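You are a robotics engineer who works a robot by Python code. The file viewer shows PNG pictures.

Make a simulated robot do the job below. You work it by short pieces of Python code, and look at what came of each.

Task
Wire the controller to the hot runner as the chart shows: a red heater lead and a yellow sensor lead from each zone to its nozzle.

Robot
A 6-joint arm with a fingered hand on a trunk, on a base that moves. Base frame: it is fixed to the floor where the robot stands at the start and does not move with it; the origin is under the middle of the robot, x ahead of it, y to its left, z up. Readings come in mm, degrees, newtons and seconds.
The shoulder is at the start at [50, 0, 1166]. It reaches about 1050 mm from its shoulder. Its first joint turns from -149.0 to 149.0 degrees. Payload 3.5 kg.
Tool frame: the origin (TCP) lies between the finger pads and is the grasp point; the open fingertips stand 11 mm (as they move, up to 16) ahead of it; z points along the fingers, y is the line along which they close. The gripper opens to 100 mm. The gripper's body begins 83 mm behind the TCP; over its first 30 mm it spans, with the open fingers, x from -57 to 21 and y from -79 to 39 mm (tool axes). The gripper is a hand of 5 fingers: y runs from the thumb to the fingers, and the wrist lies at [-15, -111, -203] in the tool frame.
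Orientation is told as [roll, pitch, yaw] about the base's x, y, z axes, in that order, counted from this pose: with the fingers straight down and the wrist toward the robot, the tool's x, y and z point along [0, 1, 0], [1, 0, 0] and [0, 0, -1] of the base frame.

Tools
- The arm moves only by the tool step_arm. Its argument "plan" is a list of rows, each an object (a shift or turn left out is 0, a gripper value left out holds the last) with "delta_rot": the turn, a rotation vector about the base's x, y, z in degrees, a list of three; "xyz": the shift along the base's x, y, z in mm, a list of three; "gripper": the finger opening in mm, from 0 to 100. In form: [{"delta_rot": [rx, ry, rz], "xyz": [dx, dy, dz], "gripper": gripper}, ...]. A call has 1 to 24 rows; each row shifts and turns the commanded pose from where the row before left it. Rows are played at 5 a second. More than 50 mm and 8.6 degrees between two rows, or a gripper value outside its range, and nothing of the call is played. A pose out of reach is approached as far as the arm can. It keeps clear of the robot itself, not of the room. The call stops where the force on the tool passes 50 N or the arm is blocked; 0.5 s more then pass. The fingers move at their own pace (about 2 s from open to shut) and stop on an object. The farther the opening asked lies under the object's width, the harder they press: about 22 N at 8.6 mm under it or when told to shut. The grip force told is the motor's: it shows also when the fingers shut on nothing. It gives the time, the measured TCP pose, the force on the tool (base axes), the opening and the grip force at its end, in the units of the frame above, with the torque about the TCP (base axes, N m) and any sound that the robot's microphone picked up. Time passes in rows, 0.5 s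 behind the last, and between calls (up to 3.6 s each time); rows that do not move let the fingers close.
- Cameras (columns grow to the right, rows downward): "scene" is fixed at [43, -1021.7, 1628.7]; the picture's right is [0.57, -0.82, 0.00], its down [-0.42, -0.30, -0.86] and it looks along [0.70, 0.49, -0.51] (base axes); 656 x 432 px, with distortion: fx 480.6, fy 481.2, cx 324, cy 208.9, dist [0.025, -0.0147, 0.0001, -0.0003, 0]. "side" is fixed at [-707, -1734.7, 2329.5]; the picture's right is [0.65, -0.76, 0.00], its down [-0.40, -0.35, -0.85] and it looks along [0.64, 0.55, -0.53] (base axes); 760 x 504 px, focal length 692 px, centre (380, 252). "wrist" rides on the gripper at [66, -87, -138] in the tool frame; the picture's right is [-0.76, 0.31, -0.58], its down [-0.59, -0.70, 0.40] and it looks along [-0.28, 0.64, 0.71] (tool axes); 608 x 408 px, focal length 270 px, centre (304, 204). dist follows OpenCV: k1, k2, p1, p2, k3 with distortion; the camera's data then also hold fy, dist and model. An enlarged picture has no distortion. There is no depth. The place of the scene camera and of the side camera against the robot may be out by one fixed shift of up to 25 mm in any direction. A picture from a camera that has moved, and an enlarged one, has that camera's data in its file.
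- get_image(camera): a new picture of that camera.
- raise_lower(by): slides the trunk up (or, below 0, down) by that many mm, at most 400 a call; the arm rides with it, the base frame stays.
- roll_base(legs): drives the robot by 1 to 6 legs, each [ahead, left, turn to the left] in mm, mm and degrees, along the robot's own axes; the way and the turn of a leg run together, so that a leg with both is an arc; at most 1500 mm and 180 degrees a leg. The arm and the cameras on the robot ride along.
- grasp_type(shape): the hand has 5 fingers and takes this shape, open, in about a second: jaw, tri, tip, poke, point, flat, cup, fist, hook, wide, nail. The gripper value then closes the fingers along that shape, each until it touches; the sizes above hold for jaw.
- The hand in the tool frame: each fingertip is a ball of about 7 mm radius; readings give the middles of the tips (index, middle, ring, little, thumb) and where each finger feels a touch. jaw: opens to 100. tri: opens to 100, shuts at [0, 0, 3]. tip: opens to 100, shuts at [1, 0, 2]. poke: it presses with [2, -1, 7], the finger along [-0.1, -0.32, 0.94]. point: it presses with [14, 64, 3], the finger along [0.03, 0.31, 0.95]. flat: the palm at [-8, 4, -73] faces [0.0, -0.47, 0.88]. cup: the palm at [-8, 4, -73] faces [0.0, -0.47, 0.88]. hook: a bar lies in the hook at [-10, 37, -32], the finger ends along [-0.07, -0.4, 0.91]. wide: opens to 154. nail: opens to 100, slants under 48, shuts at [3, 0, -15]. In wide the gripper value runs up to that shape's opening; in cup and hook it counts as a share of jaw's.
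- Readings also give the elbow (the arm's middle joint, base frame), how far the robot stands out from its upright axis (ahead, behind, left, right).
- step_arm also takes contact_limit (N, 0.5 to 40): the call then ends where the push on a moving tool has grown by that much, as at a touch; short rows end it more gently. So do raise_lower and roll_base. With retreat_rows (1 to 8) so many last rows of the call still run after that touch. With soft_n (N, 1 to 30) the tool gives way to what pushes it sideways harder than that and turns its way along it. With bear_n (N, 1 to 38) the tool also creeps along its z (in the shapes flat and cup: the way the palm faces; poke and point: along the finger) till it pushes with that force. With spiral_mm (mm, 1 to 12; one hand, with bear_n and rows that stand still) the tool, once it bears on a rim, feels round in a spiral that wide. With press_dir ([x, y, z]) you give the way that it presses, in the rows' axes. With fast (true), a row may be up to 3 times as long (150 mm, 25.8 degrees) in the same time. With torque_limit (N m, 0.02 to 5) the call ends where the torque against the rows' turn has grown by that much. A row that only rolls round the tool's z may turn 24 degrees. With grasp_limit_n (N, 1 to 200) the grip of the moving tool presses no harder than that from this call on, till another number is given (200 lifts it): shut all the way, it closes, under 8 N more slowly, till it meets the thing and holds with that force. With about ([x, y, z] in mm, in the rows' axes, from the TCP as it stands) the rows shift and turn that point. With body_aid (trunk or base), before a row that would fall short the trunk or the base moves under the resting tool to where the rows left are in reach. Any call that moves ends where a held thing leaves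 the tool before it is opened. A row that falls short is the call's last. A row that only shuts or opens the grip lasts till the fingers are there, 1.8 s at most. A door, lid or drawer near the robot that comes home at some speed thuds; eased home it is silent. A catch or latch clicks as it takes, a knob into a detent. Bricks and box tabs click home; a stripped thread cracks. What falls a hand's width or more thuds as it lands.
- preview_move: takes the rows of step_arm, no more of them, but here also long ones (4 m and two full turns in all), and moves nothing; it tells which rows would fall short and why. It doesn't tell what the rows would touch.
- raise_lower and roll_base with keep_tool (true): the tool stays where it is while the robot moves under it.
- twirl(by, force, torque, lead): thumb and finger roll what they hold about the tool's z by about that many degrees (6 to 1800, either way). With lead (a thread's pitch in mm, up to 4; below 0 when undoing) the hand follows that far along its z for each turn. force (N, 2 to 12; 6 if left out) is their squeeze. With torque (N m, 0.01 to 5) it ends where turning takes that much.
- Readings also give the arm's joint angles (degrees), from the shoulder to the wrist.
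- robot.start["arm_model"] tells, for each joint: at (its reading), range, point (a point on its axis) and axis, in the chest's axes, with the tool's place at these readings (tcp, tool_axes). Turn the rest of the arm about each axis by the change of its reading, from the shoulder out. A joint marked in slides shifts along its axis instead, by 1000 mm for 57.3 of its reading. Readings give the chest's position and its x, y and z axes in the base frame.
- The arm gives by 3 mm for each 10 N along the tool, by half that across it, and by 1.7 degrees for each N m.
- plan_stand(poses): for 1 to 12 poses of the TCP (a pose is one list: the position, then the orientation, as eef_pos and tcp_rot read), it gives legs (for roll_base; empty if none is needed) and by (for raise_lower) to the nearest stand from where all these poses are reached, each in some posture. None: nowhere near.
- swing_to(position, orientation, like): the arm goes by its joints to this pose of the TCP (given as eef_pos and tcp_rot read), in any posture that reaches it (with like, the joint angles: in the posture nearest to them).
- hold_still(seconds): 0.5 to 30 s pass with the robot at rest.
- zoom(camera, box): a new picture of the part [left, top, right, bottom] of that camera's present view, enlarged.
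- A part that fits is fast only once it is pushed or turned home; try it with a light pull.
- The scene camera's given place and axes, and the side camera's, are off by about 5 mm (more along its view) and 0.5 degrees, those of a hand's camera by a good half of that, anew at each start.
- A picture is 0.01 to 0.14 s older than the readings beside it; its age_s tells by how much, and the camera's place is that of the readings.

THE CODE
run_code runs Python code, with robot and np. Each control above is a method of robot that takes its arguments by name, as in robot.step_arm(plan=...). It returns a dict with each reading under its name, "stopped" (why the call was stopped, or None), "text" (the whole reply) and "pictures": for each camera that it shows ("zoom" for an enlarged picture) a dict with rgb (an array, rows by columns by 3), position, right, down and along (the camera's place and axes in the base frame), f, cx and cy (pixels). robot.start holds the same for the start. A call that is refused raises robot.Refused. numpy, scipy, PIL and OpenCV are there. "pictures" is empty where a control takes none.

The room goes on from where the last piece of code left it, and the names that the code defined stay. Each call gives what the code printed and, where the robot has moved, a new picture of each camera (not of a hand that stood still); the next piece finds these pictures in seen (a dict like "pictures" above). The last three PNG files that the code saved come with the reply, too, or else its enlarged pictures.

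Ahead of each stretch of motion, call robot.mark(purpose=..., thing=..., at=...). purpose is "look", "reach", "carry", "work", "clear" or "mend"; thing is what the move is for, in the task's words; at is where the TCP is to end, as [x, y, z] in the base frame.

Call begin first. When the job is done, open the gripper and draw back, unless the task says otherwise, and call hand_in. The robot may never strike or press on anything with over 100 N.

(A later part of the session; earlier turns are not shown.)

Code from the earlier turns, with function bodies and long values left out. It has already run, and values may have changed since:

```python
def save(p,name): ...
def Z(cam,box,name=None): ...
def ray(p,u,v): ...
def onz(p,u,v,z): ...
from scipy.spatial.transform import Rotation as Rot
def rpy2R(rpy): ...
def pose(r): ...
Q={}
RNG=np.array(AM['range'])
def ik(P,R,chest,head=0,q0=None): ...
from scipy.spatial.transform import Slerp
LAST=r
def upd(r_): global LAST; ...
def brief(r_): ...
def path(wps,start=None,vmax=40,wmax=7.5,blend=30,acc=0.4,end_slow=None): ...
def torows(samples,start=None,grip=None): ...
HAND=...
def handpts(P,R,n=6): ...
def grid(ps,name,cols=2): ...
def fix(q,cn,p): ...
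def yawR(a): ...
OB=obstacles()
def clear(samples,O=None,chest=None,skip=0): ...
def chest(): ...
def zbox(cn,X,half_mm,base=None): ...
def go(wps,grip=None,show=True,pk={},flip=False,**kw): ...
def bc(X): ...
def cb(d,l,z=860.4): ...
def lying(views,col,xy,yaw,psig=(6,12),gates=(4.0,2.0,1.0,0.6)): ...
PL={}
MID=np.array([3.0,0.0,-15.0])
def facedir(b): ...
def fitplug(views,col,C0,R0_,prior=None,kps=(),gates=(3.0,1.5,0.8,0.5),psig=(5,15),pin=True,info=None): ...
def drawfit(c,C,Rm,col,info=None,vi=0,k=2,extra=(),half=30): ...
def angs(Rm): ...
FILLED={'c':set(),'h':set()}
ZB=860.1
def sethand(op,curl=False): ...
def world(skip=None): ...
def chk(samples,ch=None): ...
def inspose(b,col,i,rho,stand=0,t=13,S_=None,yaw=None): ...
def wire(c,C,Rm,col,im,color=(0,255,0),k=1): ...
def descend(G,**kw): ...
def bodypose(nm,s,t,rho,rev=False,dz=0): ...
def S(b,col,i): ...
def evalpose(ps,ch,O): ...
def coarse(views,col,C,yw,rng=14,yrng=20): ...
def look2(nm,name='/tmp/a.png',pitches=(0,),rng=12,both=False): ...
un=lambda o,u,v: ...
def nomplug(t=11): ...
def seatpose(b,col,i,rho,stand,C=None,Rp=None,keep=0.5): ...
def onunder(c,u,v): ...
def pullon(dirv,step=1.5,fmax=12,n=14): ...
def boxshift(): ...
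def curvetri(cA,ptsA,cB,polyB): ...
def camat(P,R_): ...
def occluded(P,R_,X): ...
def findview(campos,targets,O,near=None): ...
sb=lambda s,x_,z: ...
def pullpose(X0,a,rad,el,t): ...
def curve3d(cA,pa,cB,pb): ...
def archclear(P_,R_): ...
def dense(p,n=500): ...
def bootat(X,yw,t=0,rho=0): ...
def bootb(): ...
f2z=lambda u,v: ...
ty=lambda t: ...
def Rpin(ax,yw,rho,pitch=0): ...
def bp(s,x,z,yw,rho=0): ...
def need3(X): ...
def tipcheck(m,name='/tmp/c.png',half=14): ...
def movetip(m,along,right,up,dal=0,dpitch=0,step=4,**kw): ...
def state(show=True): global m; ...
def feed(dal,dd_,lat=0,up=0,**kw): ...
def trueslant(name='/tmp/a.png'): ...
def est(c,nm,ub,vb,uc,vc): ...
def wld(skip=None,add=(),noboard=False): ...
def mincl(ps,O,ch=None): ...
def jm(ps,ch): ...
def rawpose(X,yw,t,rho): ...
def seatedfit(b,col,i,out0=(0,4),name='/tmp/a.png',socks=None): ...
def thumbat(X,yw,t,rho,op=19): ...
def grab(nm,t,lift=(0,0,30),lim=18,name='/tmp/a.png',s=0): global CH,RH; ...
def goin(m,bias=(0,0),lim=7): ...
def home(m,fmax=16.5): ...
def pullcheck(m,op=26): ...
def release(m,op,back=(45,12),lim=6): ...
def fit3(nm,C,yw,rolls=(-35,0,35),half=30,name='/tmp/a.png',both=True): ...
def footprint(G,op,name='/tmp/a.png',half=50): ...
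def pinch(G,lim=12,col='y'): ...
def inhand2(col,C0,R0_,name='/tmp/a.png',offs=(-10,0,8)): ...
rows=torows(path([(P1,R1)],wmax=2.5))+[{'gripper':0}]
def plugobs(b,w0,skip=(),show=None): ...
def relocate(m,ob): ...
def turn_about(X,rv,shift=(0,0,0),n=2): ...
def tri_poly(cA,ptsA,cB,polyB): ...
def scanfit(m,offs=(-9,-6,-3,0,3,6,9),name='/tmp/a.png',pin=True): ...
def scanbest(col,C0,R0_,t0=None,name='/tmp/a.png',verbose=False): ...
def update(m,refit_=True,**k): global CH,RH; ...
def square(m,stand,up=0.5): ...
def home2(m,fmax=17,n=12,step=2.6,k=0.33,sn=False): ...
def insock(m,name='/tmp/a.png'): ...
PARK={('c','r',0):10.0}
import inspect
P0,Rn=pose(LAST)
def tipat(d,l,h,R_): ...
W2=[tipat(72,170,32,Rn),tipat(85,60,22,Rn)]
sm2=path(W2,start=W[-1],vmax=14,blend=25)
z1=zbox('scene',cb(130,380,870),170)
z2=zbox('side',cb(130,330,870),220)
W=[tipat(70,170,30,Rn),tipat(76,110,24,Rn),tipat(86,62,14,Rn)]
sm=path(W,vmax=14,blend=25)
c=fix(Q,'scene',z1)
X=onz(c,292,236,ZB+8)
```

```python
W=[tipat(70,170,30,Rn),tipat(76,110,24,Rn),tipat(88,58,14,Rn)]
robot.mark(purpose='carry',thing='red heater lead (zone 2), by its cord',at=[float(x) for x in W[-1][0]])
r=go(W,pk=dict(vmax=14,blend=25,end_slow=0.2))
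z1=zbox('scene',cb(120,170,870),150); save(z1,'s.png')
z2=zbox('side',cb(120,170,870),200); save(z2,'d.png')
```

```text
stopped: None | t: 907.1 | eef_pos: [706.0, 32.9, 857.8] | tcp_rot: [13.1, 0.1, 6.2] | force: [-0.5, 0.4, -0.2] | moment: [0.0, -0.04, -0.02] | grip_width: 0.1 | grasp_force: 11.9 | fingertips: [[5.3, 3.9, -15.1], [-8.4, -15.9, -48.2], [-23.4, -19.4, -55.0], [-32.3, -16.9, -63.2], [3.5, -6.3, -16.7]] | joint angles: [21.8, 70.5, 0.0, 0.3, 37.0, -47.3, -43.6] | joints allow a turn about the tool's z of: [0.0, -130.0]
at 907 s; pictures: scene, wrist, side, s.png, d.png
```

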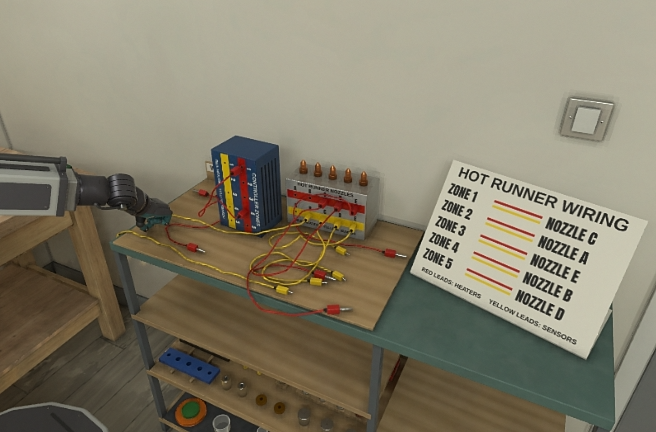

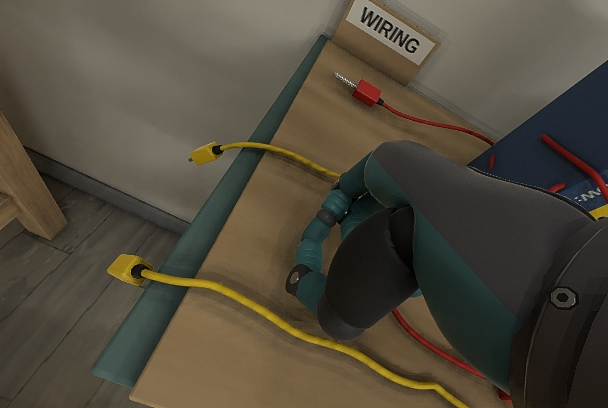

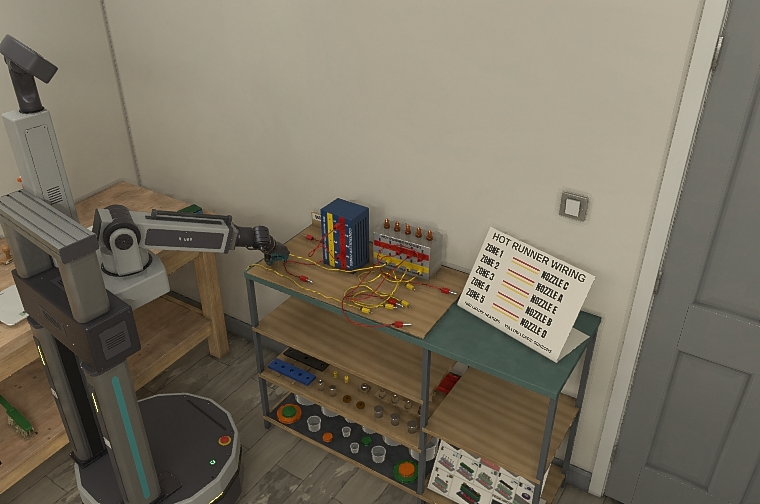

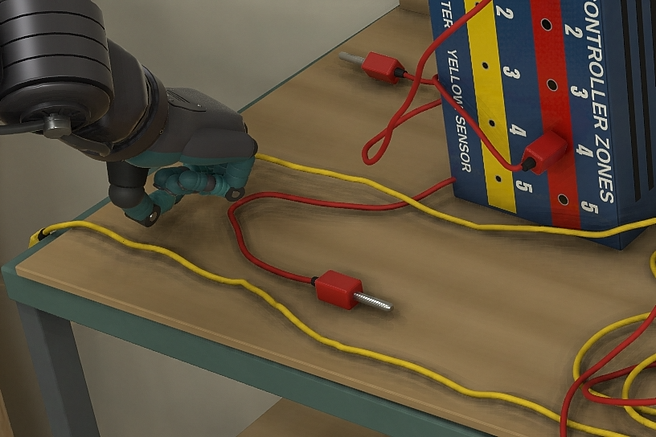

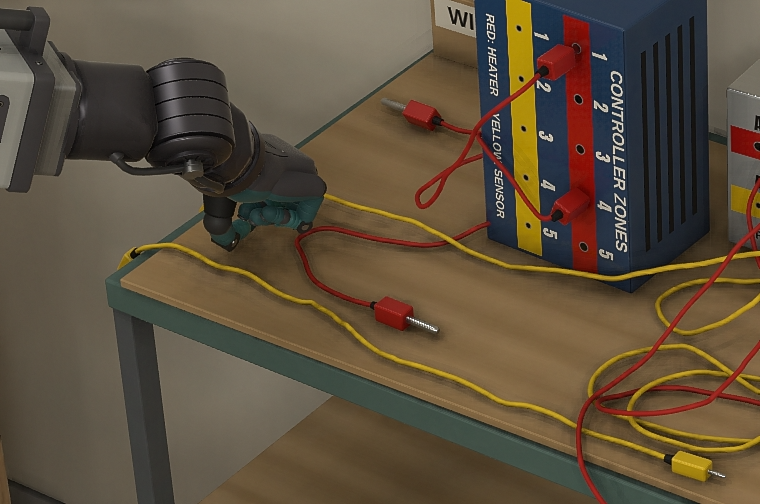

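```python
c=fix(Q,'scene',z1); X=onz(c,338,289,ZB+8); Xt=onz(c,392,309,ZB+8); print('Rr4',bc(X),X,np.degrees(np.arctan2(*(Xt-X)[1::-1])))
wA=Z('wrist',[160,115,280,195]); wB=Z('wrist',[80,230,200,310])
grid([wA,wB],'w.png')
```

```text
Rr4 [ 60.6 229.7] [ 703.7 -140.1  868.1] -83.5397398872469
at 907 s; pictures: w.png
```

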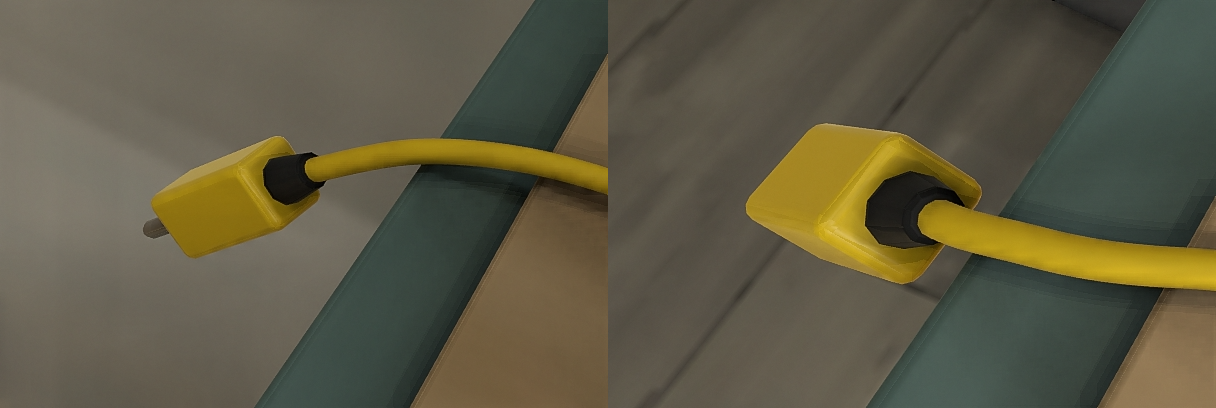

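```python
zs=zbox('scene',cb(160,240,960),130); zd=zbox('side',cb(160,240,960),130); save(zs,'s.png'); save(zd,'d.png')
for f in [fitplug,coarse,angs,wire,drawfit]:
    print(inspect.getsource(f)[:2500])
```

```text
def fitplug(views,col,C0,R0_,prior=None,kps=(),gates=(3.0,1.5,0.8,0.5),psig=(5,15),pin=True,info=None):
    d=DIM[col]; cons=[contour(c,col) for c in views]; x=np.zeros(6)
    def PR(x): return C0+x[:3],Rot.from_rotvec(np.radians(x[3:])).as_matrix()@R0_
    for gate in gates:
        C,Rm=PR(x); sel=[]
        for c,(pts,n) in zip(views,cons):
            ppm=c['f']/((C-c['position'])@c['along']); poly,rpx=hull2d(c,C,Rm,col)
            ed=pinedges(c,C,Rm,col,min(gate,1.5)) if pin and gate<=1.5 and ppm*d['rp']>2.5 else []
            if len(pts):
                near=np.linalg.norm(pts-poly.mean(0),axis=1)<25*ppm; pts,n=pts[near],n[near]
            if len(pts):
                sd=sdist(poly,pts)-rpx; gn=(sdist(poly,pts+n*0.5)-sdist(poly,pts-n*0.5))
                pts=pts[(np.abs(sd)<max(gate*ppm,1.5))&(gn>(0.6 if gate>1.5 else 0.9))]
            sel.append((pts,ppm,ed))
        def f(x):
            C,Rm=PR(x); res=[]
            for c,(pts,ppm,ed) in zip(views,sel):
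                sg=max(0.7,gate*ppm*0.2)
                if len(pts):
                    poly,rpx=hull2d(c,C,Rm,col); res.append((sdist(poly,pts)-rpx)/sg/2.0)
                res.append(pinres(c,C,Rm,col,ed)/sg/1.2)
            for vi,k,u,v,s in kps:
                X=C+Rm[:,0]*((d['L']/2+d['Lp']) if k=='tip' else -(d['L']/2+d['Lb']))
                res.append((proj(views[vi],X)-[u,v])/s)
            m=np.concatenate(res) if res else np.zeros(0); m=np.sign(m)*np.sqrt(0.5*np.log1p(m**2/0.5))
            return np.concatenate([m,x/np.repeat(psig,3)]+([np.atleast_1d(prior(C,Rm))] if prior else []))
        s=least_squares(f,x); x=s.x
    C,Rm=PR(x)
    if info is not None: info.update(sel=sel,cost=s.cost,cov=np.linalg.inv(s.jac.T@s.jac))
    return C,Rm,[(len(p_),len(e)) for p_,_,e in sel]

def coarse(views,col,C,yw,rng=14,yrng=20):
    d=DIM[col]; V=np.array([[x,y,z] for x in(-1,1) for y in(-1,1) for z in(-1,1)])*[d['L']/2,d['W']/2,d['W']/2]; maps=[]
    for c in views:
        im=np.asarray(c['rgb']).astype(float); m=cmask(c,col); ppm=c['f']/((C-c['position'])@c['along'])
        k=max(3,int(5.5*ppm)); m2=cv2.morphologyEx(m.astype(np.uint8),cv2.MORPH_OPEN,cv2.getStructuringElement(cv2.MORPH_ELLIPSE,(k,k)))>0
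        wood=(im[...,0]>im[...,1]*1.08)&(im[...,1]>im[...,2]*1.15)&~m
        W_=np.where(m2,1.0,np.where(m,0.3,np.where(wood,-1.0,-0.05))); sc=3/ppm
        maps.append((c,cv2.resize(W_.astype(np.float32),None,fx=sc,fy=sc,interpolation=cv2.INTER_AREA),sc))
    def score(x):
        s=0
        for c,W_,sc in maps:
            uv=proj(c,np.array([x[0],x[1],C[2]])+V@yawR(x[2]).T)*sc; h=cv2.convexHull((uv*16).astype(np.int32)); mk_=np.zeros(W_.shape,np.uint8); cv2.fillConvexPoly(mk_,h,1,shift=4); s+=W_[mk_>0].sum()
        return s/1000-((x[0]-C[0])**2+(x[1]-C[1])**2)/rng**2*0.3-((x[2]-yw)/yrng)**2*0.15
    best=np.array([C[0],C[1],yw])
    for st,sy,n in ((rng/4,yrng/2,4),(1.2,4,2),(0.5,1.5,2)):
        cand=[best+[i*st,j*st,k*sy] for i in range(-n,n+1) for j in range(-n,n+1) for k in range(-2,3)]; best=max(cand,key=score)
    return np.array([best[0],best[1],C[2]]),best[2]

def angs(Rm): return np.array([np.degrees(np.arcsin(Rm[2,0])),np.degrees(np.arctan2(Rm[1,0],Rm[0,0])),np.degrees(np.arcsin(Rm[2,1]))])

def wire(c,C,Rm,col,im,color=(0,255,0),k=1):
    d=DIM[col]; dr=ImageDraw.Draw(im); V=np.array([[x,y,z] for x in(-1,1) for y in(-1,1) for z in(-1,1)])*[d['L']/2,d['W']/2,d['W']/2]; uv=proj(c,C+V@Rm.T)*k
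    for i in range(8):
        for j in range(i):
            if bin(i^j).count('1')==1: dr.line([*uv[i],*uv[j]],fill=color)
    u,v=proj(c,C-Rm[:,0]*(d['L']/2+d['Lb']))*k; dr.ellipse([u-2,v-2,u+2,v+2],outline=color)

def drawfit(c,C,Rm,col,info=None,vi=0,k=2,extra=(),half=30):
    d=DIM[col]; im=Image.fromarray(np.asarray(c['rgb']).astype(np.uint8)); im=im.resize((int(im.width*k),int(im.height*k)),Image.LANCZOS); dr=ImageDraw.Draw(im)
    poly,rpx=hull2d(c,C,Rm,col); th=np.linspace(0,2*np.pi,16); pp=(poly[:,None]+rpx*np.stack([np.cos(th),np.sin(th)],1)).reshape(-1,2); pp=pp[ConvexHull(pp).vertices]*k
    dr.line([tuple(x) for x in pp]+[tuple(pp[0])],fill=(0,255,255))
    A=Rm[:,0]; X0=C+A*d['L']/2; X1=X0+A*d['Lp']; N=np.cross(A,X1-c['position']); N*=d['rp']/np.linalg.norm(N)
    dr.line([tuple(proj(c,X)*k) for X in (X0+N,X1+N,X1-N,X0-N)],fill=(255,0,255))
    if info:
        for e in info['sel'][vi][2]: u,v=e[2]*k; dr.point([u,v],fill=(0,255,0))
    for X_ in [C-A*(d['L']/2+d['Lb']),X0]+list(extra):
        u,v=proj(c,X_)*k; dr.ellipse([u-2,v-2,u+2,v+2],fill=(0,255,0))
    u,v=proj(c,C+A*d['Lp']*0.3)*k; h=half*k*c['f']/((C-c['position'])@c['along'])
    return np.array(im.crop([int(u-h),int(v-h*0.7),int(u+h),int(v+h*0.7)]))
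at 907 s; pictures: s.png, d.png
```

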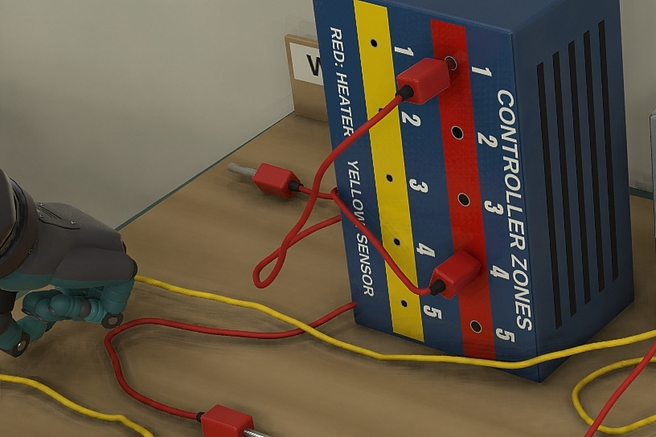

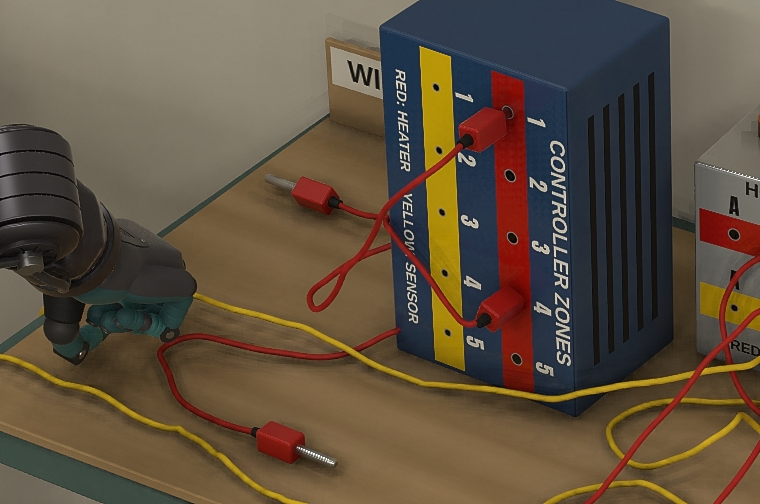

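```python
w0=robot.get_image(camera='wrist')['pictures']['wrist']; cw0=fix(Q,'wrist',w0); Pn,Rn_=pose(LAST)
def camat(P,R_,cw=cw0,P0=Pn,R0_=Rn_):
    T=R_@R0_.T; c=dict(cw); c['position']=P+T@(np.array(cw['position'])-P0)
    for k in('right','down','along'): c[k]=T@np.array(cw[k])
    return c
cA=camat(np.array([716.8,-142.5,874.4]),rpy2R([13.1,0,6.1]))
cs=fix(Q,'scene',zs)
poly=[(402,95),(360,130),(325,165),(312,200),(290,235),(262,265),(255,280),(262,288),(275,275),(285,245),(310,230),(338,219)]
res=tri_poly(cA,[(606,42),(540,65),(480,90),(420,112),(360,133),(325,140),(305,125),(305,105),(325,88),(357,78)],cs,poly)
R3=[]
for e,X in res: print(round(e,1),bc(X).round(),round(X[2]-ZB)); R3.append(X)
print(bc(S('c','r',0)),S('c','r',0)[2]-ZB, bc(S('c','y',3)),S('c','y',3)[2]-ZB)
print(HAND)
```

```text
0.1 [119. 280.] 166
0.0 [121. 271.] 151
0.1 [121. 260.] 133
0.0 [120. 246.] 111
0.0 [114. 226.] 89
0.0 [122. 213.] 68
0.1 [148. 199.] 52
0.0 [155. 193.] 61
0.0 [169. 200.] 72
0.1 [165. 215.] 91
[187.3 319. ] 208.93782029639362 [190.2 263.9] 74.18401969042725
[((2.5, -15.0, -14.5), (1, -42.0, -26), 6.5), ((-1, -42.0, -26), (-1, -37.0, -50), 9.5), ((-1, -37.0, -50), (0, -35, -95), 15), ((3.3, 15.0, -14.3), (5, 37.0, -44), 6.5), ((5, 37.0, -44), (6, 24, -80), 9), ((-8.5, -12, -32), (-11, 25, -37), 8), ((-11, 25, -37), (-11, 27, -82), 9.5), ((-24, -17, -41), (-29, 24, -38), 8), ((-29, 24, -38), (-28, 25, -82), 9.5), ((-33, -16, -49), (-46, 18, -41.5), 8), ((-46, 18, -41.5), (-46, 18, -80), 9.5), ((6, 22, -85), (3, -55, -135), 15), ((-20, 22, -88), (-15, -55, -135), 16), ((-43, 15, -85), (-35, -55, -135), 15), ((-15, -68, -146), (-15, -80, -162), 38), ((-15, -111, -203), (-15, -111, -204), 55), ((69, -92, -148), (69, -93, -149), 16)]
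at 907 s; pictures: none, as the robot has not moved
```

```python
VIEWS={'Ly4':[fix(Q,'wrist',wA)],'Ly1':[fix(Q,'wrist',wB)]}
R3=np.array(R3)
def cordclear(samples,pts):
    pts=np.array(pts); s_=np.r_[0,np.cumsum(np.linalg.norm(np.diff(pts,axis=0),axis=1))]; ss=np.arange(0,s_[-1],3); D=np.stack([np.interp(ss,s_,pts[:,i]) for i in range(3)],1); best=(1e9,)
    for i,(P_,R_) in enumerate(samples):
        X,rs=handpts(P_,R_); d=(np.linalg.norm(X[:,None]-D[None],axis=2).min(1)-rs-2); j=d.argmin()
        if d[j]<best[0]: best=(round(float(d[j]),1),i,int(j//6))
    return best
R3f=np.vstack([[S('c','r',0)-facedir('c')*47],R3])
cs=fix(Q,'scene',zbox('scene',cb(60,230,868),25)); C,yw,n=lying([cs],'r',(703.7,-140.1),-83.5); print(C,bc(C),yw,n); PL['Rr4']=(C,yw)
sethand(25)
G=bodypose('Rr4',-2,4,0,rev=True); H=(G[0]+[0,0,28],G[1])
P0,Rn=pose(LAST)
W=[(P0+[-8,-15,30],Rn),(H[0]+[-5,40,10],H[1]),H]
sm=path(W,vmax=35); print(len(sm),chk(sm),clear(sm,world()),cordclear(sm+[G],R3f),clear([G],world()))
```

```text
[ 703.5 -141.6  868.1] [ 60.2 231.1] -82.77432171330462 [(168, 35)]
8 [(0, 3, np.float64(-0.1)), (1, 3, np.float64(-0.2))] {'board': (16.1, 0, 3), 'Rr4': (16.6, 7, 3), 'Rr4b': (23.9, 7, 3), 'Rr4p': (27.1, 7, 0)} (7.5, 6, 4) {'board': (1.4, 0, 3), 'Rr4': (1.7, 0, 5), 'Rr4b': (12.6, 0, 3), 'Rr4p': (6.9, 0, 5)}
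at 907 s; pictures: 2156_zoom.png
```

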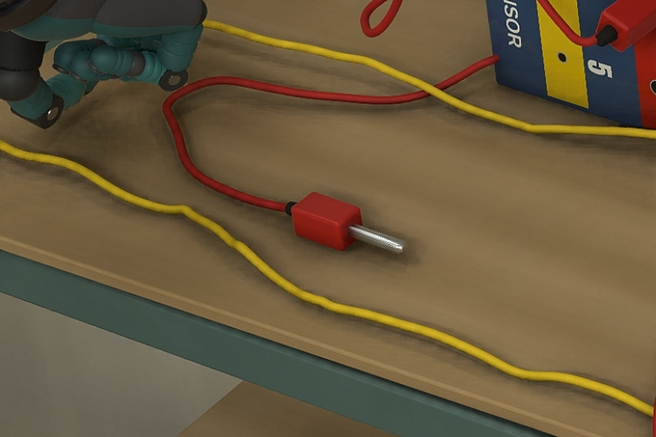

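```python
for s_,t_ in [(-2,4),(0,2),(2,2),(2,0),(0,0)]:
    G=bodypose('Rr4',s_,t_,0,rev=True); print(s_,t_,clear([G],world()),cordclear([G],R3f))
G=bodypose('Rr4',1,2,0,rev=True); H=(G[0]+[-3,0,26],G[1])
W=[(P0+[0,-35,25],Rn),(H[0]+[-3,40,8],H[1]),H]
sm=path(W,vmax=35); print(len(sm),chk(sm),clear(sm,world()),cordclear(sm+[G],R3f))
robot.mark(purpose='reach',thing='red heater plug (zone 2)',at=[float(x) for x in G[0]])
r=go(W,grip=25,pk=dict(vmax=35))
C,yw,Rp=look2('Rr4','a.png')
```

```text
-2 4 {'board': (1.4, 0, 3), 'Rr4': (1.7, 0, 5), 'Rr4b': (12.6, 0, 3), 'Rr4p': (6.9, 0, 5)} (16.7, 0, 11)
0 2 {'board': (1.4, 0, 3), 'Rr4': (2.1, 0, 5), 'Rr4b': (13.9, 0, 3), 'Rr4p': (7.1, 0, 5)} (16.6, 0, 11)
2 2 {'board': (1.4, 0, 3), 'Rr4': (2.1, 0, 5), 'Rr4b': (15.3, 0, 3), 'Rr4p': (7.1, 0, 5)} (17.0, 0, 11)
2 0 {'board': (1.4, 0, 3), 'Rr4': (2.5, 0, 5), 'Rr4b': (15.3, 0, 3), 'Rr4p': (7.5, 0, 5)} (16.6, 0, 11)
0 0 {'board': (1.4, 0, 3), 'Rr4': (2.5, 0, 5), 'Rr4b': (13.9, 0, 3), 'Rr4p': (7.6, 0, 5)} (16.3, 0, 11)
7 [] {'board': (13.9, 0, 3), 'Rr4': (13.4, 6, 3), 'Rr4b': (21.0, 5, 3), 'Rr4p': (23.3, 6, 3)} (10.4, 5, 4)
stopped: None | t: 909.0 | eef_pos: [703.3, -143.4, 881.1] | tcp_rot: [2.3, -0.1, 7.2] | force: [-0.9, 0.6, -0.1] | moment: [0.03, 0.0, -0.03] | grip_width: 25.6 | grasp_force: 0.1 | fingertips: [[3.0, 20.2, -13.6], [-7.5, -11.0, -31.9], [-22.8, -17.1, -40.9], [-33.5, -15.7, -48.8], [2.2, -20.2, -15.3]] | joint angles: [36.7, 75.7, 0.0, 3.2, 33.4, -53.5, -58.2] | joints allow a turn about the tool's z of: [190.0, -120.0]
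Traceback (most recent call last):
  File "code211", line 3, in look2
    cw=fix(Q,'wrist',zbox('wrist',C+yawR(yw)[:,0]*5,30)); cs=fix(Q,'scene',zbox('scene',C,20)); C1,y1=coarse([cw],col,C,yw,rng); res=[]
                     ~~~~^^^^^^^^^^^^^^^^^^^^^^^^^^^^^^
  File "code37", line 7, in zbox
    c=fix(Q,cn,p0); u,v=proj(c,X); h=half_mm*c['f']/((np.asarray(X)-c['position'])@c['along']); H_,W_=p0['rgb'].shape[:2]
  File "code28", line 17, in fix
    v=vid(p)
  File "code28", line 6, in vid
    if np.abs(np.array(kk)-k).max()<0.05: return v
              ~~~~~~~~~~~~^~
numpy._core._exceptions._UFuncNoLoopError: ufunc 'subtract' did not contain a loop with signature matching types (dtype('<U3'), dtype('float64')) -> None
at 909 s; pictures: scene, wrist, side
```

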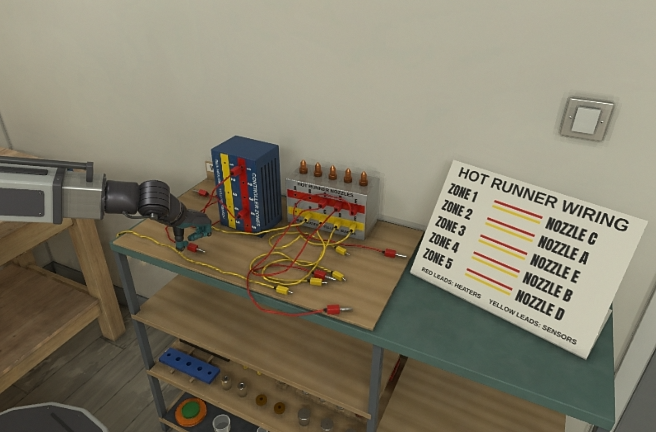

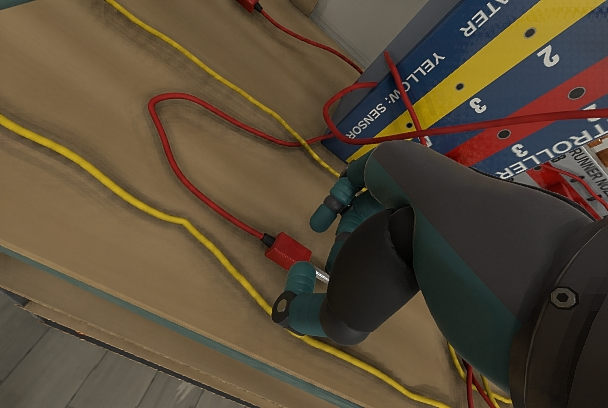

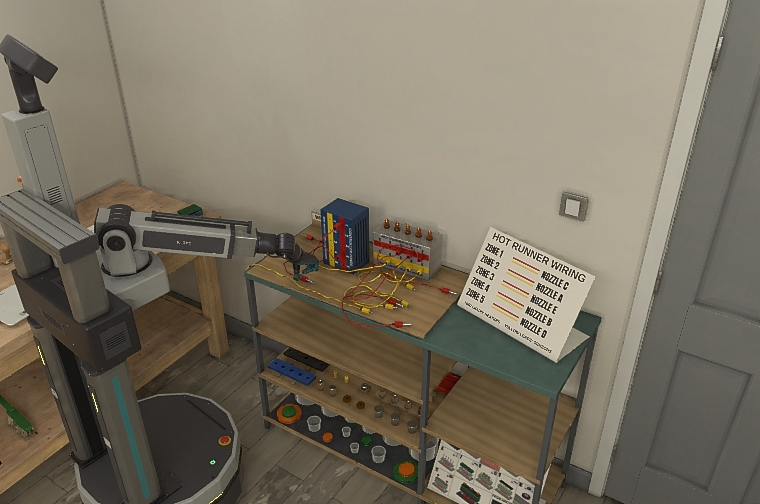

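```python
DANG=VIEWS; VIEWS={}
C,yw,Rp=look2('Rr4','a.png'); PL['Rr4']=(C,yw)
G=bodypose('Rr4',1,2,0,rev=True); footprint(G,25,'b.png')
```

```text
Rr4 was [ 703.5 -141.6] -82.8 now [ 703.9 -139.7  868.1] pitch,yaw,roll [ -0.1 -82.8  -0.2] [(369, 13)] 8.8
tip z 8.6
tip z 8.0
at 909 s; pictures: a.png, b.png
```

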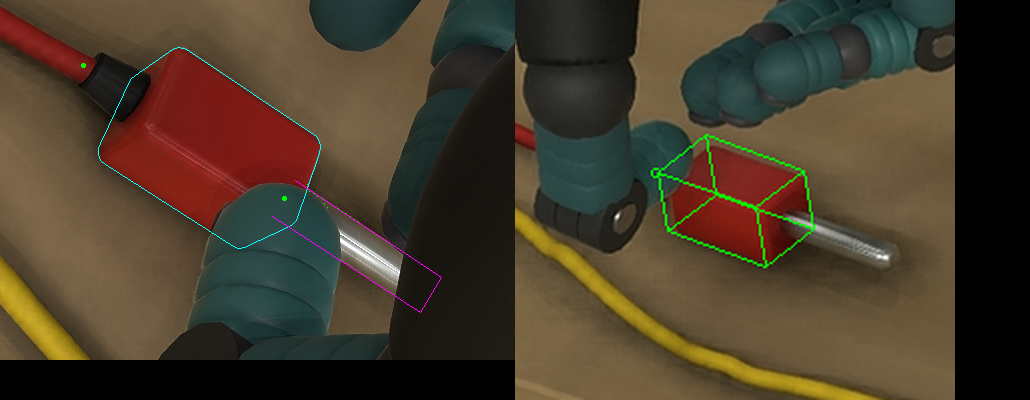

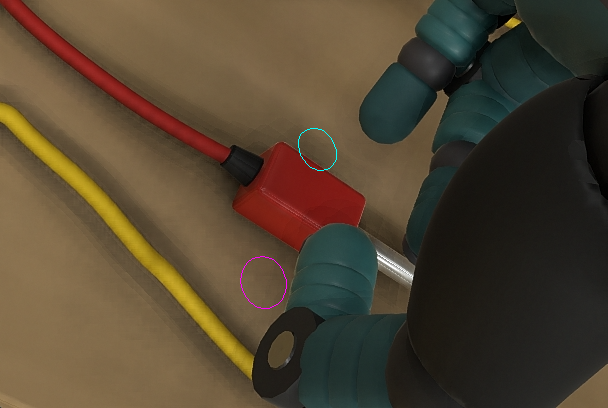

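```python
sethand(16)
ch=np.array([130,131,1213.])
for rho in (-75,-60,-45,-30,-15,0,15,30,45,60,75):
    row=[]
    for t_ in (13,25,35):
        p=inspose('c','r',1,rho,0,t=t_,yaw=np.degrees(np.arctan2(facedir('c')[1],facedir('c')[0])))
        row.append((mincl([p],wld(add=[('c','y',3)]),ch),cordclear([p],R3f)[0],jm([p],ch)))
    print(rho,row)
```

```text
-75 [((-0.9, 'cr0', 3), -6.4, 28), ((-1.0, 'cr0', 3), -7.1, 27), ((-3.0, 'cr0', 3), -3.7, 18)]
-60 [((-9.8, 'cr0', 3), -10.2, 33), ((-11.0, 'cr0', 4), -4.0, 31), ((-9.5, 'cr0b', 4), -8.5, 23)]
-45 [((-12.1, 'cr0', 4), -6.0, 34), ((-10.8, 'cr0', 4), -7.2, 27), ((-11.4, 'cr0b', 4), -5.8, 23)]
-30 [((-8.6, 'cr0b', 6), -6.7, 33), ((-5.5, 'cr0b', 4), -7.4, 25), ((-4.4, 'cr0b', 4), -1.7, 21)]
-15 [((-1.0, 'cr0', 4), -6.4, 35), ((1.2, 'cr0', 4), -4.1, 27), ((4.7, 'cr0b', 4), 2.9, 21)]
0 [((7.2, 'cr0', 11), -9.3, 40), ((8.4, 'c', 3), -4.1, 31), ((8.5, 'c', 3), 1.2, 25)]
15 [((0.4, 'cr0', 2), -5.5, 44), ((4.8, 'cr0', 2), -1.9, 38), ((8.2, 'cr0b', 2), 1.1, 31)]
30 [((-11.3, 'cr0', 2), 0.1, 36), ((-6.6, 'cr0b', 2), 0.1, 45), ((-2.6, 'cr0b', 2), -2.7, 39)]
45 [((-15.9, 'cr0', 2), 3.8, 27), ((-15.0, 'cr0b', 2), -4.0, 36), ((-11.6, 'cr0b', 2), -10.7, 44)]
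60 [((-13.7, 'cr0', 1), 6.3, 18), ((-11.3, 'cr0b', 1), -1.3, 27), ((-12.9, 'cr0b', 2), -7.6, 34)]
75 [((-15.8, 'cr0', 1), 13.2, 9), ((-13.7, 'cr0', 1), 7.2, 18), ((-12.2, 'cr0', 1), 1.5, 26)]
at 909 s; pictures: none, as the robot has not moved
```

```python
sethand(25); keep=PL['Rr4']
for d_,l_ in [(70,175),(70,160),(70,145),(85,160),(85,145),(100,145)]:
    for yw_ in (-83,-70,-95):
        PL['Rr4']=(cb(d_,l_,868.1),yw_); Gn=bodypose('Rr4',-5,13,3); ps=[Gn,(Gn[0]+[0,0,30],Gn[1])]
        print(d_,l_,yw_,mincl(ps,wld('Rr4',noboard=True,add=[('c','y',3)]),ch),cordclear(ps,R3f),jm(ps,ch),ik(*Gn,ch,0).round())
PL['Rr4']=keep
cw=fix(Q,'wrist',seen['wrist'])
print([bc(onz(cw,u,v,ZB+2)).round() for u,v in [(0,120),(60,152),(110,193),(185,222),(230,272),(265,305),(310,343)]])
print([bc(onz(cw,u,v,ZB+2)).round() for u,v in [(262,235),(225,212),(185,185),(163,140),(152,102),(180,97),(230,115),(285,143)]])
```

```text
70 175 -83 (24.4, 'c', 16) (34.2, 1, 1) 7 [  13.   76.    0.   10.  -22. -105.  165.]
70 175 -70 (30.7, 'c', 16) (44.6, 1, 1) 12 [  11.   75.    0.    9.  -27. -100.  155.]
70 175 -95 (29.1, 'c', 15) (25.6, 1, 1) -2 [  14.   76.    0.   11.  -16. -109.  175.]
70 160 -83 (31.4, 'c', 16) (46.8, 1, 1) 5 [  11.   76.    0.   10.  -21. -105.  166.]
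70 160 -70 (40, '', 0) (56.9, 1, 1) 12 [  10.   75.    0.    8.  -26. -100.  156.]
70 160 -95 (32.0, 'c', 16) (38.0, 1, 1) -4 [  13.   76.    0.   11.  -16. -109.  176.]
70 145 -83 (40, '', 0) (58.9, 1, 1) 4 [  10.   76.    0.    9.  -20. -106.  167.]
70 145 -70 (40, '', 0) (69.2, 1, 1) 11 [   9.   75.    0.    8.  -26. -101.  157.]
70 145 -95 (37.5, 'c', 16) (50.3, 1, 1) -5 [  12.   76.    0.   10.  -15. -109.  177.]
85 160 -83 (20.3, 'c', 16) (38.6, 1, 1) 5 [  11.   76.    0.   10.  -21. -106.  167.]
85 160 -70 (35.0, 'c', 16) (49.0, 1, 1) 11 [   9.   75.    0.    9.  -26. -101.  156.]
85 160 -95 (17.6, 'c', 16) (29.7, 1, 1) -4 [  12.   76.    0.   11.  -15. -109.  177.]
85 145 -83 (32.8, 'c', 16) (52.0, 1, 1) 4 [  10.   76.    0.   10.  -20. -106.  168.]
85 145 -70 (40, '', 0) (62.5, 1, 1) 11 [   8.   75.    0.    9.  -26. -101.  157.]
85 145 -95 (25.0, 'c', 16) (42.7, 1, 1) -5 [  11.   76.    0.   11.  -15. -109.  178.]
100 145 -83 (27.7, 'c', 16) (48.0, 1, 1) 3 [   9.   76.    0.   11.  -20. -106.  168.]
100 145 -70 (40, '', 0) (58.5, 1, 1) 11 [   8.   76.    0.   10.  -25. -102.  158.]
100 145 -95 (14.9, 'c', 16) (38.3, 1, 1) -6 [  11.   77.    0.   12.  -14. -110.  178.]
[array([42., 63.]), array([43., 90.]), array([ 38., 121.]), array([ 45., 162.]), array([ 32., 200.]), array([ 25., 229.]), array([ 17., 268.])]
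[array([ 66., 208.]), array([ 66., 178.]), array([ 67., 148.]), array([ 87., 120.]), array([108.,  97.]), array([128., 106.]), array([145., 140.]), array([159., 190.])]
at 909 s; pictures: none, as the robot has not moved
```

```python
G=bodypose('Rr4',1,2,0,rev=True)
descend(G); ok=pinch(G,10,'r'); print(ok)
assert ok
P1,R1=pose(LAST); Xg=P1+R1@MID
def moved(P1,R1,X0,X1,dyaw):
    T=yawR(dyaw); return X1+T@(P1-X0),T@R1
Xt=cb(80,168,Xg[2])
W=[moved(P1,R1,Xg,Xg+[1,10,5],3),moved(P1,R1,Xg,Xt+[-2,-12,5],17),moved(P1,R1,Xg,Xt+[0,0,0.3],20)]
sm=path(W,vmax=18,blend=8); print(len(sm),chk(sm),cordclear(sm,R3f))
robot.mark(purpose='carry',thing='red heater plug (zone 2)',at=[float(x) for x in W[-1][0]])
r=go(W,pk=dict(vmax=18,blend=8))
```

```text
down [703.1, -143.9, 852.6] [0.1, -0.8, 0.5] None None
err [ 0.5 -0.5  1.3]
closed 9.9 [0.0, -0.5, 0.8] [[5.6, 8.0, -14.7], None, None, None, [2.2, -8.0, -13.2]] [4.7, 12.0, -15.0] [2.5, -14.2, -15.1]
True
6 [] (-4.6, 4, 13)
stopped: None | t: 913.6 | eef_pos: [715.3, -78.1, 853.3] | tcp_rot: [1.5, 0.3, 27.0] | force: [-0.7, -2.3, 4.1] | moment: [-0.02, 0.06, -0.01] | grip_width: 9.5 | grasp_force: 10.1 | fingertips: [[4.7, 12.0, -15.0], [-8.4, -15.9, -50.6], [-23.0, -19.2, -54.9], [-31.9, -17.5, -63.3], [1.7, -13.6, -14.8]] | touch: [[3.7, 8.7, -14.8], None, None, None, [2.2, -8.3, -12.8]] | joint angles: [31.8, 73.3, 0.0, 4.0, 37.3, -59.5, -73.8] | joints allow a turn about the tool's z of: [220.0, -120.0]
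at 914 s; pictures: scene, wrist, side
```

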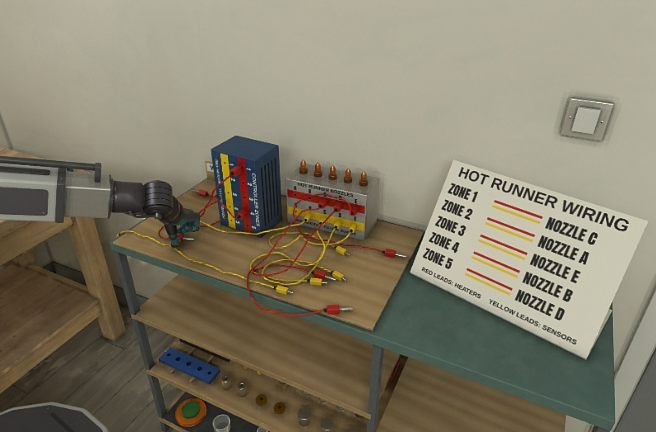

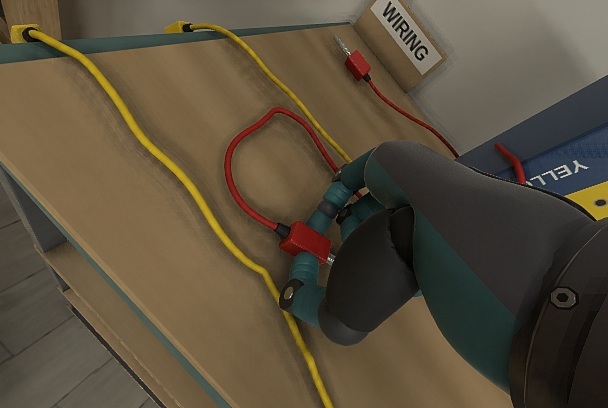

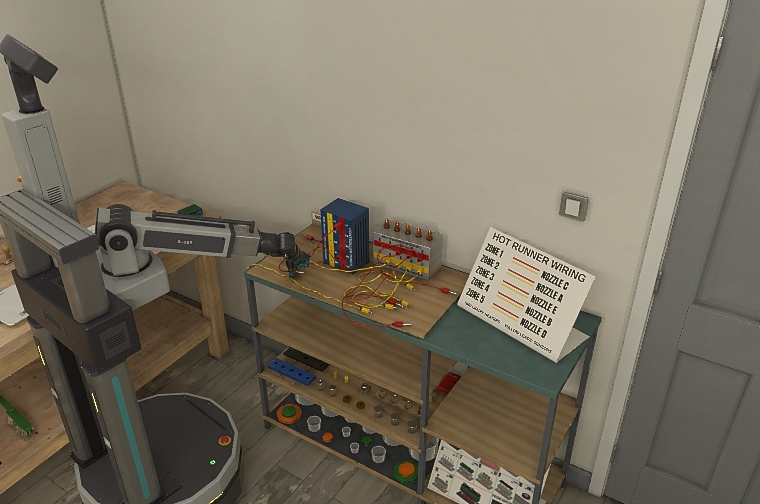

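```python
wA2=fix(Q,'wrist',Z('wrist',[140,0,242,68])); wB2=fix(Q,'wrist',Z('wrist',[0,0,102,68]))
zs=fix(Q,'scene',zbox('scene',cb(185,-30,850),40)); zd=fix(Q,'side',zbox('side',cb(185,-30,850),40))
grid([wA2,wB2,zs,zd],'a.png')
```

```text
at 914 s; pictures: a.png
```

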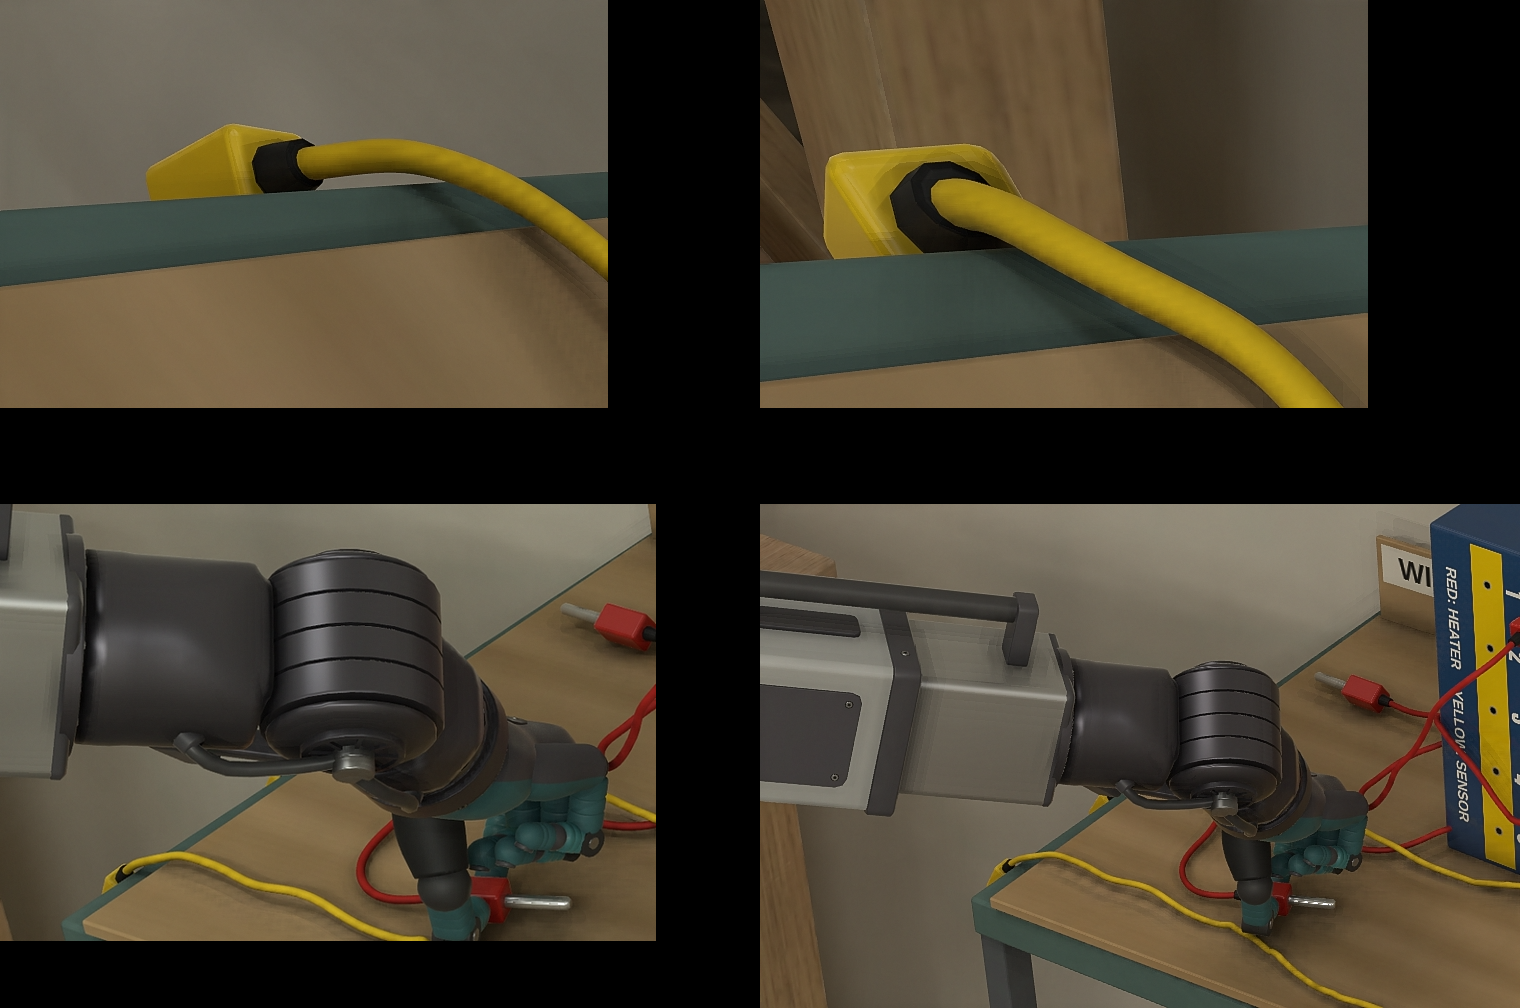

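```python
def tri2(c1,uv1,c2,uv2):
    o1,d1=ray(c1,*uv1); o2,d2=ray(c2,*uv2); t=np.linalg.lstsq(np.c_[d1,-d2],o2-o1,rcond=None)[0]; X1=o1+t[0]*d1; X2=o2+t[1]*d2; return (X1+X2)/2,np.linalg.norm(X1-X2)
def Rplug(pitch,yaw,roll): return yawR(yaw)@Rot.from_euler('y',-pitch,degrees=True).as_matrix()@Rot.from_euler('x',roll,degrees=True).as_matrix()
out=[];AIR={}
for nm,c1,uv1,c2,uv2 in (('Ly4',DANG['Ly4'][0],(313,167),wA2,(303,162)),('Ly1',DANG['Ly1'][0],(317,218),wB2,(185,195))):
    B,e=tri2(c1,uv1,c2,uv2); print(nm,'boot',B.round(1),bc(B).round(1),round(B[2]-ZB,1),round(e,2)); res=[]
    for pt in (-30,-45,-60):
        for yw_ in (80,100,120,140):
            for ro in (-30,0,30):
                Rm=Rplug(pt,yw_,ro); inf={}
                try: C3,R3_,n=fitplug([c1],'y',B+Rm[:,0]*23,Rm,psig=(5,20),info=inf,gates=(4,2,1.0,0.5),pin=False,prior=lambda C_,R_:(C_-R_[:,0]*23-B)/0.7)
                except Exception as ex: continue
                res.append((inf['cost']-0.3*n[0][0],C3,R3_,n))
    res.sort(key=lambda t:t[0])
    for t in res[:3]: print(round(t[0],1),t[1].round(1),angs(t[2]).round(1),t[3])
    _,C3,R3_,n=res[0]; AIR[nm]=(C3,R3_); print(bc(C3),C3[2]-ZB)
    out+= [drawfit(c1,C3,R3_,'y',k=1,half=34),drawfit(c2,C3,R3_,'y',k=1,half=34)]
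grid(out,'a.png')
```

```text
Ly4 boot [760.8 129.1 839.8] [157.6 -27.8] -20.3 1.24
-60.8 [761.9 141.9 821. ] [-54.4  89.6   1.5] [(249, 0)]
-25.1 [747.8 143.3 827.5] [-32.8 133.  -17.8] [(105, 0)]
-24.7 [748.9 143.1 825. ] [-37.  128.2  35. ] [(116, 0)]
[160.6 -40.3] -39.11719097823527
Ly1 boot [648.8 101.6 850.4] [ 42.7 -17.4] -9.7 1.1
-97.6 [651.6 113.4 831.5] [-55.2  85.   -6.5] [(477, 0)]
-97.6 [651.6 113.4 831.5] [-55.2  85.   -6.5] [(477, 0)]
-97.4 [651.6 113.4 831.5] [-55.2  85.   -6.5] [(477, 0)]
[ 47.2 -28.8] -28.606253739613862
at 914 s; pictures: a.png
```

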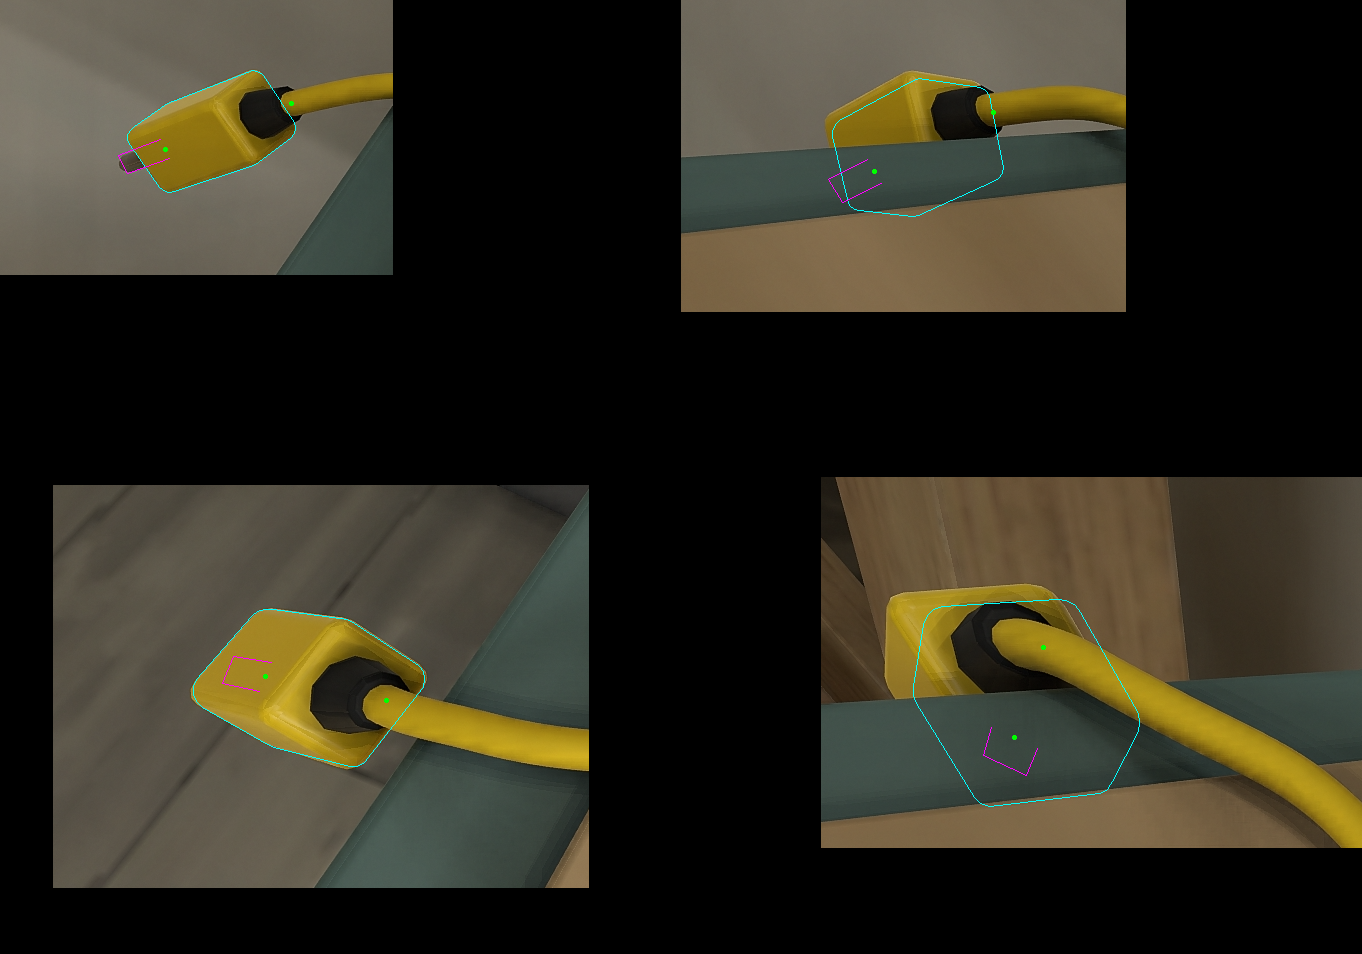

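```python
print(LAST['trunk travel left (down, up)'],chest(),RNG)
def airpose(C,Rp,s,t):
    x=Rp[:,0]; z0=-Rp[:,2]; y0=np.cross(z0,x); t=np.radians(t)
    R_=np.array([np.cos(t)*x-np.sin(t)*z0,y0,np.cos(t)*z0+np.sin(t)*x]).T
    return C+x*s-R_@np.array([2.9,0,-14.4]),R_
C4,R4=AIR['Ly4']; G4=airpose(C4,R4,-5,18); H4=(G4[0]+R4[:,2]*28,G4[1]); sethand(22)
print(G4[0],clear([G4,H4],world()),OB.keys())
def hp(d,l,h,yw,t=18,rho=0): return rawpose(cb(d,l,ZB+h),yw,t,rho)
carry=[hp(120,-35,25,85,0),hp(25,0,50,65,10),hp(10,110,110,55),hp(0,250,270,50),hp(10,400,330,50),hp(20,390,240,45),hp(40,300,150,25),hp(100,262,105,14)]
I4=inspose('c','y',3,0,0,t=18,yaw=14.1); I2r=inspose('c','r',1,5,0,t=13,yaw=14.1)
PL['Rr4']=(cb(80,168,868.1),-66); Gn=bodypose('Rr4',-5,13,3)
for cx in (130,80,30):
    for cz in (1213,1313,1413):
        ch=(cx,130,cz); print(ch,[jm([p],ch) for p in [G4]+carry+[I4,Gn,I2r]])
```

```text
[-709.0, 1.0] (array([ 129. ,  130.3, 1214.1]), np.float64(-0.04010703910834209)) [[-147.  147.]
 [  38.  138.]
 [   0.    0.]
 [   0.   19.]
 [-164.  164.]
 [-115.  115.]
 [-172.  172.]]
[761.2 128.1 815.2] {'board': (1.9, 0, 8)} dict_keys(['c', 'h', 'nozzles', 'board', 'wall', 'sign'])
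(130, 130, 1213) [17, -8, -35, -33, -9, 29, 22, 0, 10, 30, 16, 41]
(130, 130, 1313) [18, 3, -22, -24, -12, 24, 21, 5, 16, 32, 15, 42]
(130, 130, 1413) [11, 13, -4, -9, -8, 24, 26, 15, 23, 24, 12, 34]
(80, 130, 1213) [29, 5, -22, -20, 1, 33, 32, 12, 23, 42, 15, 40]
(80, 130, 1313) [21, 16, -10, -12, 0, 34, 31, 17, 29, 33, 15, 38]
(80, 130, 1413) [13, 16, 5, 1, 2, 34, 35, 26, 25, 25, 12, 32]
(30, 130, 1213) [31, 19, -8, -7, 12, 34, 42, 25, 36, 37, 14, 27]
(30, 130, 1313) [23, 27, 1, 0, 10, 43, 42, 29, 35, 31, 15, 25]
(30, 130, 1413) [16, 19, 15, 12, 14, 44, 39, 29, 27, 21, 5, 19]
at 914 s; pictures: none, as the robot has not moved
```

```python
G4=airpose(C4,R4,-5,13); H4=(G4[0]+R4[:,2]*30,G4[1]); sethand(30)
print(clear([G4,H4],world()))
P1,R1=pose(LAST)
Rm_=Slerp([0,1],Rot.from_matrix([R1,H4[1]]))
W=[(P1+[0,2,22],R1),(P1+[10,70,45],Rm_(0.3).as_matrix()),(H4[0]+[-8,-25,55],Rm_(0.85).as_matrix()),H4]
sm=path(W,vmax=35,blend=20); ch=np.array(LAST['chest position']); print(len(sm),chk(sm),clear(sm,world('Rr4')),cordclear(sm,R3f))
assert not chk(sm)
robot.mark(purpose='clear',thing='red heater plug (zone 2)',at=[float(x) for x in W[0][0]])
r=upd(robot.step_arm(plan=[{'gripper':30}])); print(r['grip_width'],r['force'])
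robot.mark(purpose='reach',thing='yellow sensor plug (zone 4)',at=[float(x) for x in G4[0]])
sm=path(W,vmax=35,blend=20); rows=torows(sm)
for i,row in enumerate(rows): row['gripper']=30 if i<3 else 24
r=upd(robot.step_arm(plan=rows)); brief(r)
```

```text
{'board': (5.3, 0, 8)}
10 [(3, 3, np.float64(-0.5)), (4, 3, np.float64(-0.8)), (5, 3, np.float64(-0.4))] {'board': (13.8, 0, 3)} (-1.2, 0, 10)
Traceback (most recent call last):
  File "code434", line 7, in <module>
    assert not chk(sm)
           ^^^^^^^^^^^
AssertionError
at 914 s; pictures: none, as the robot has not moved
```

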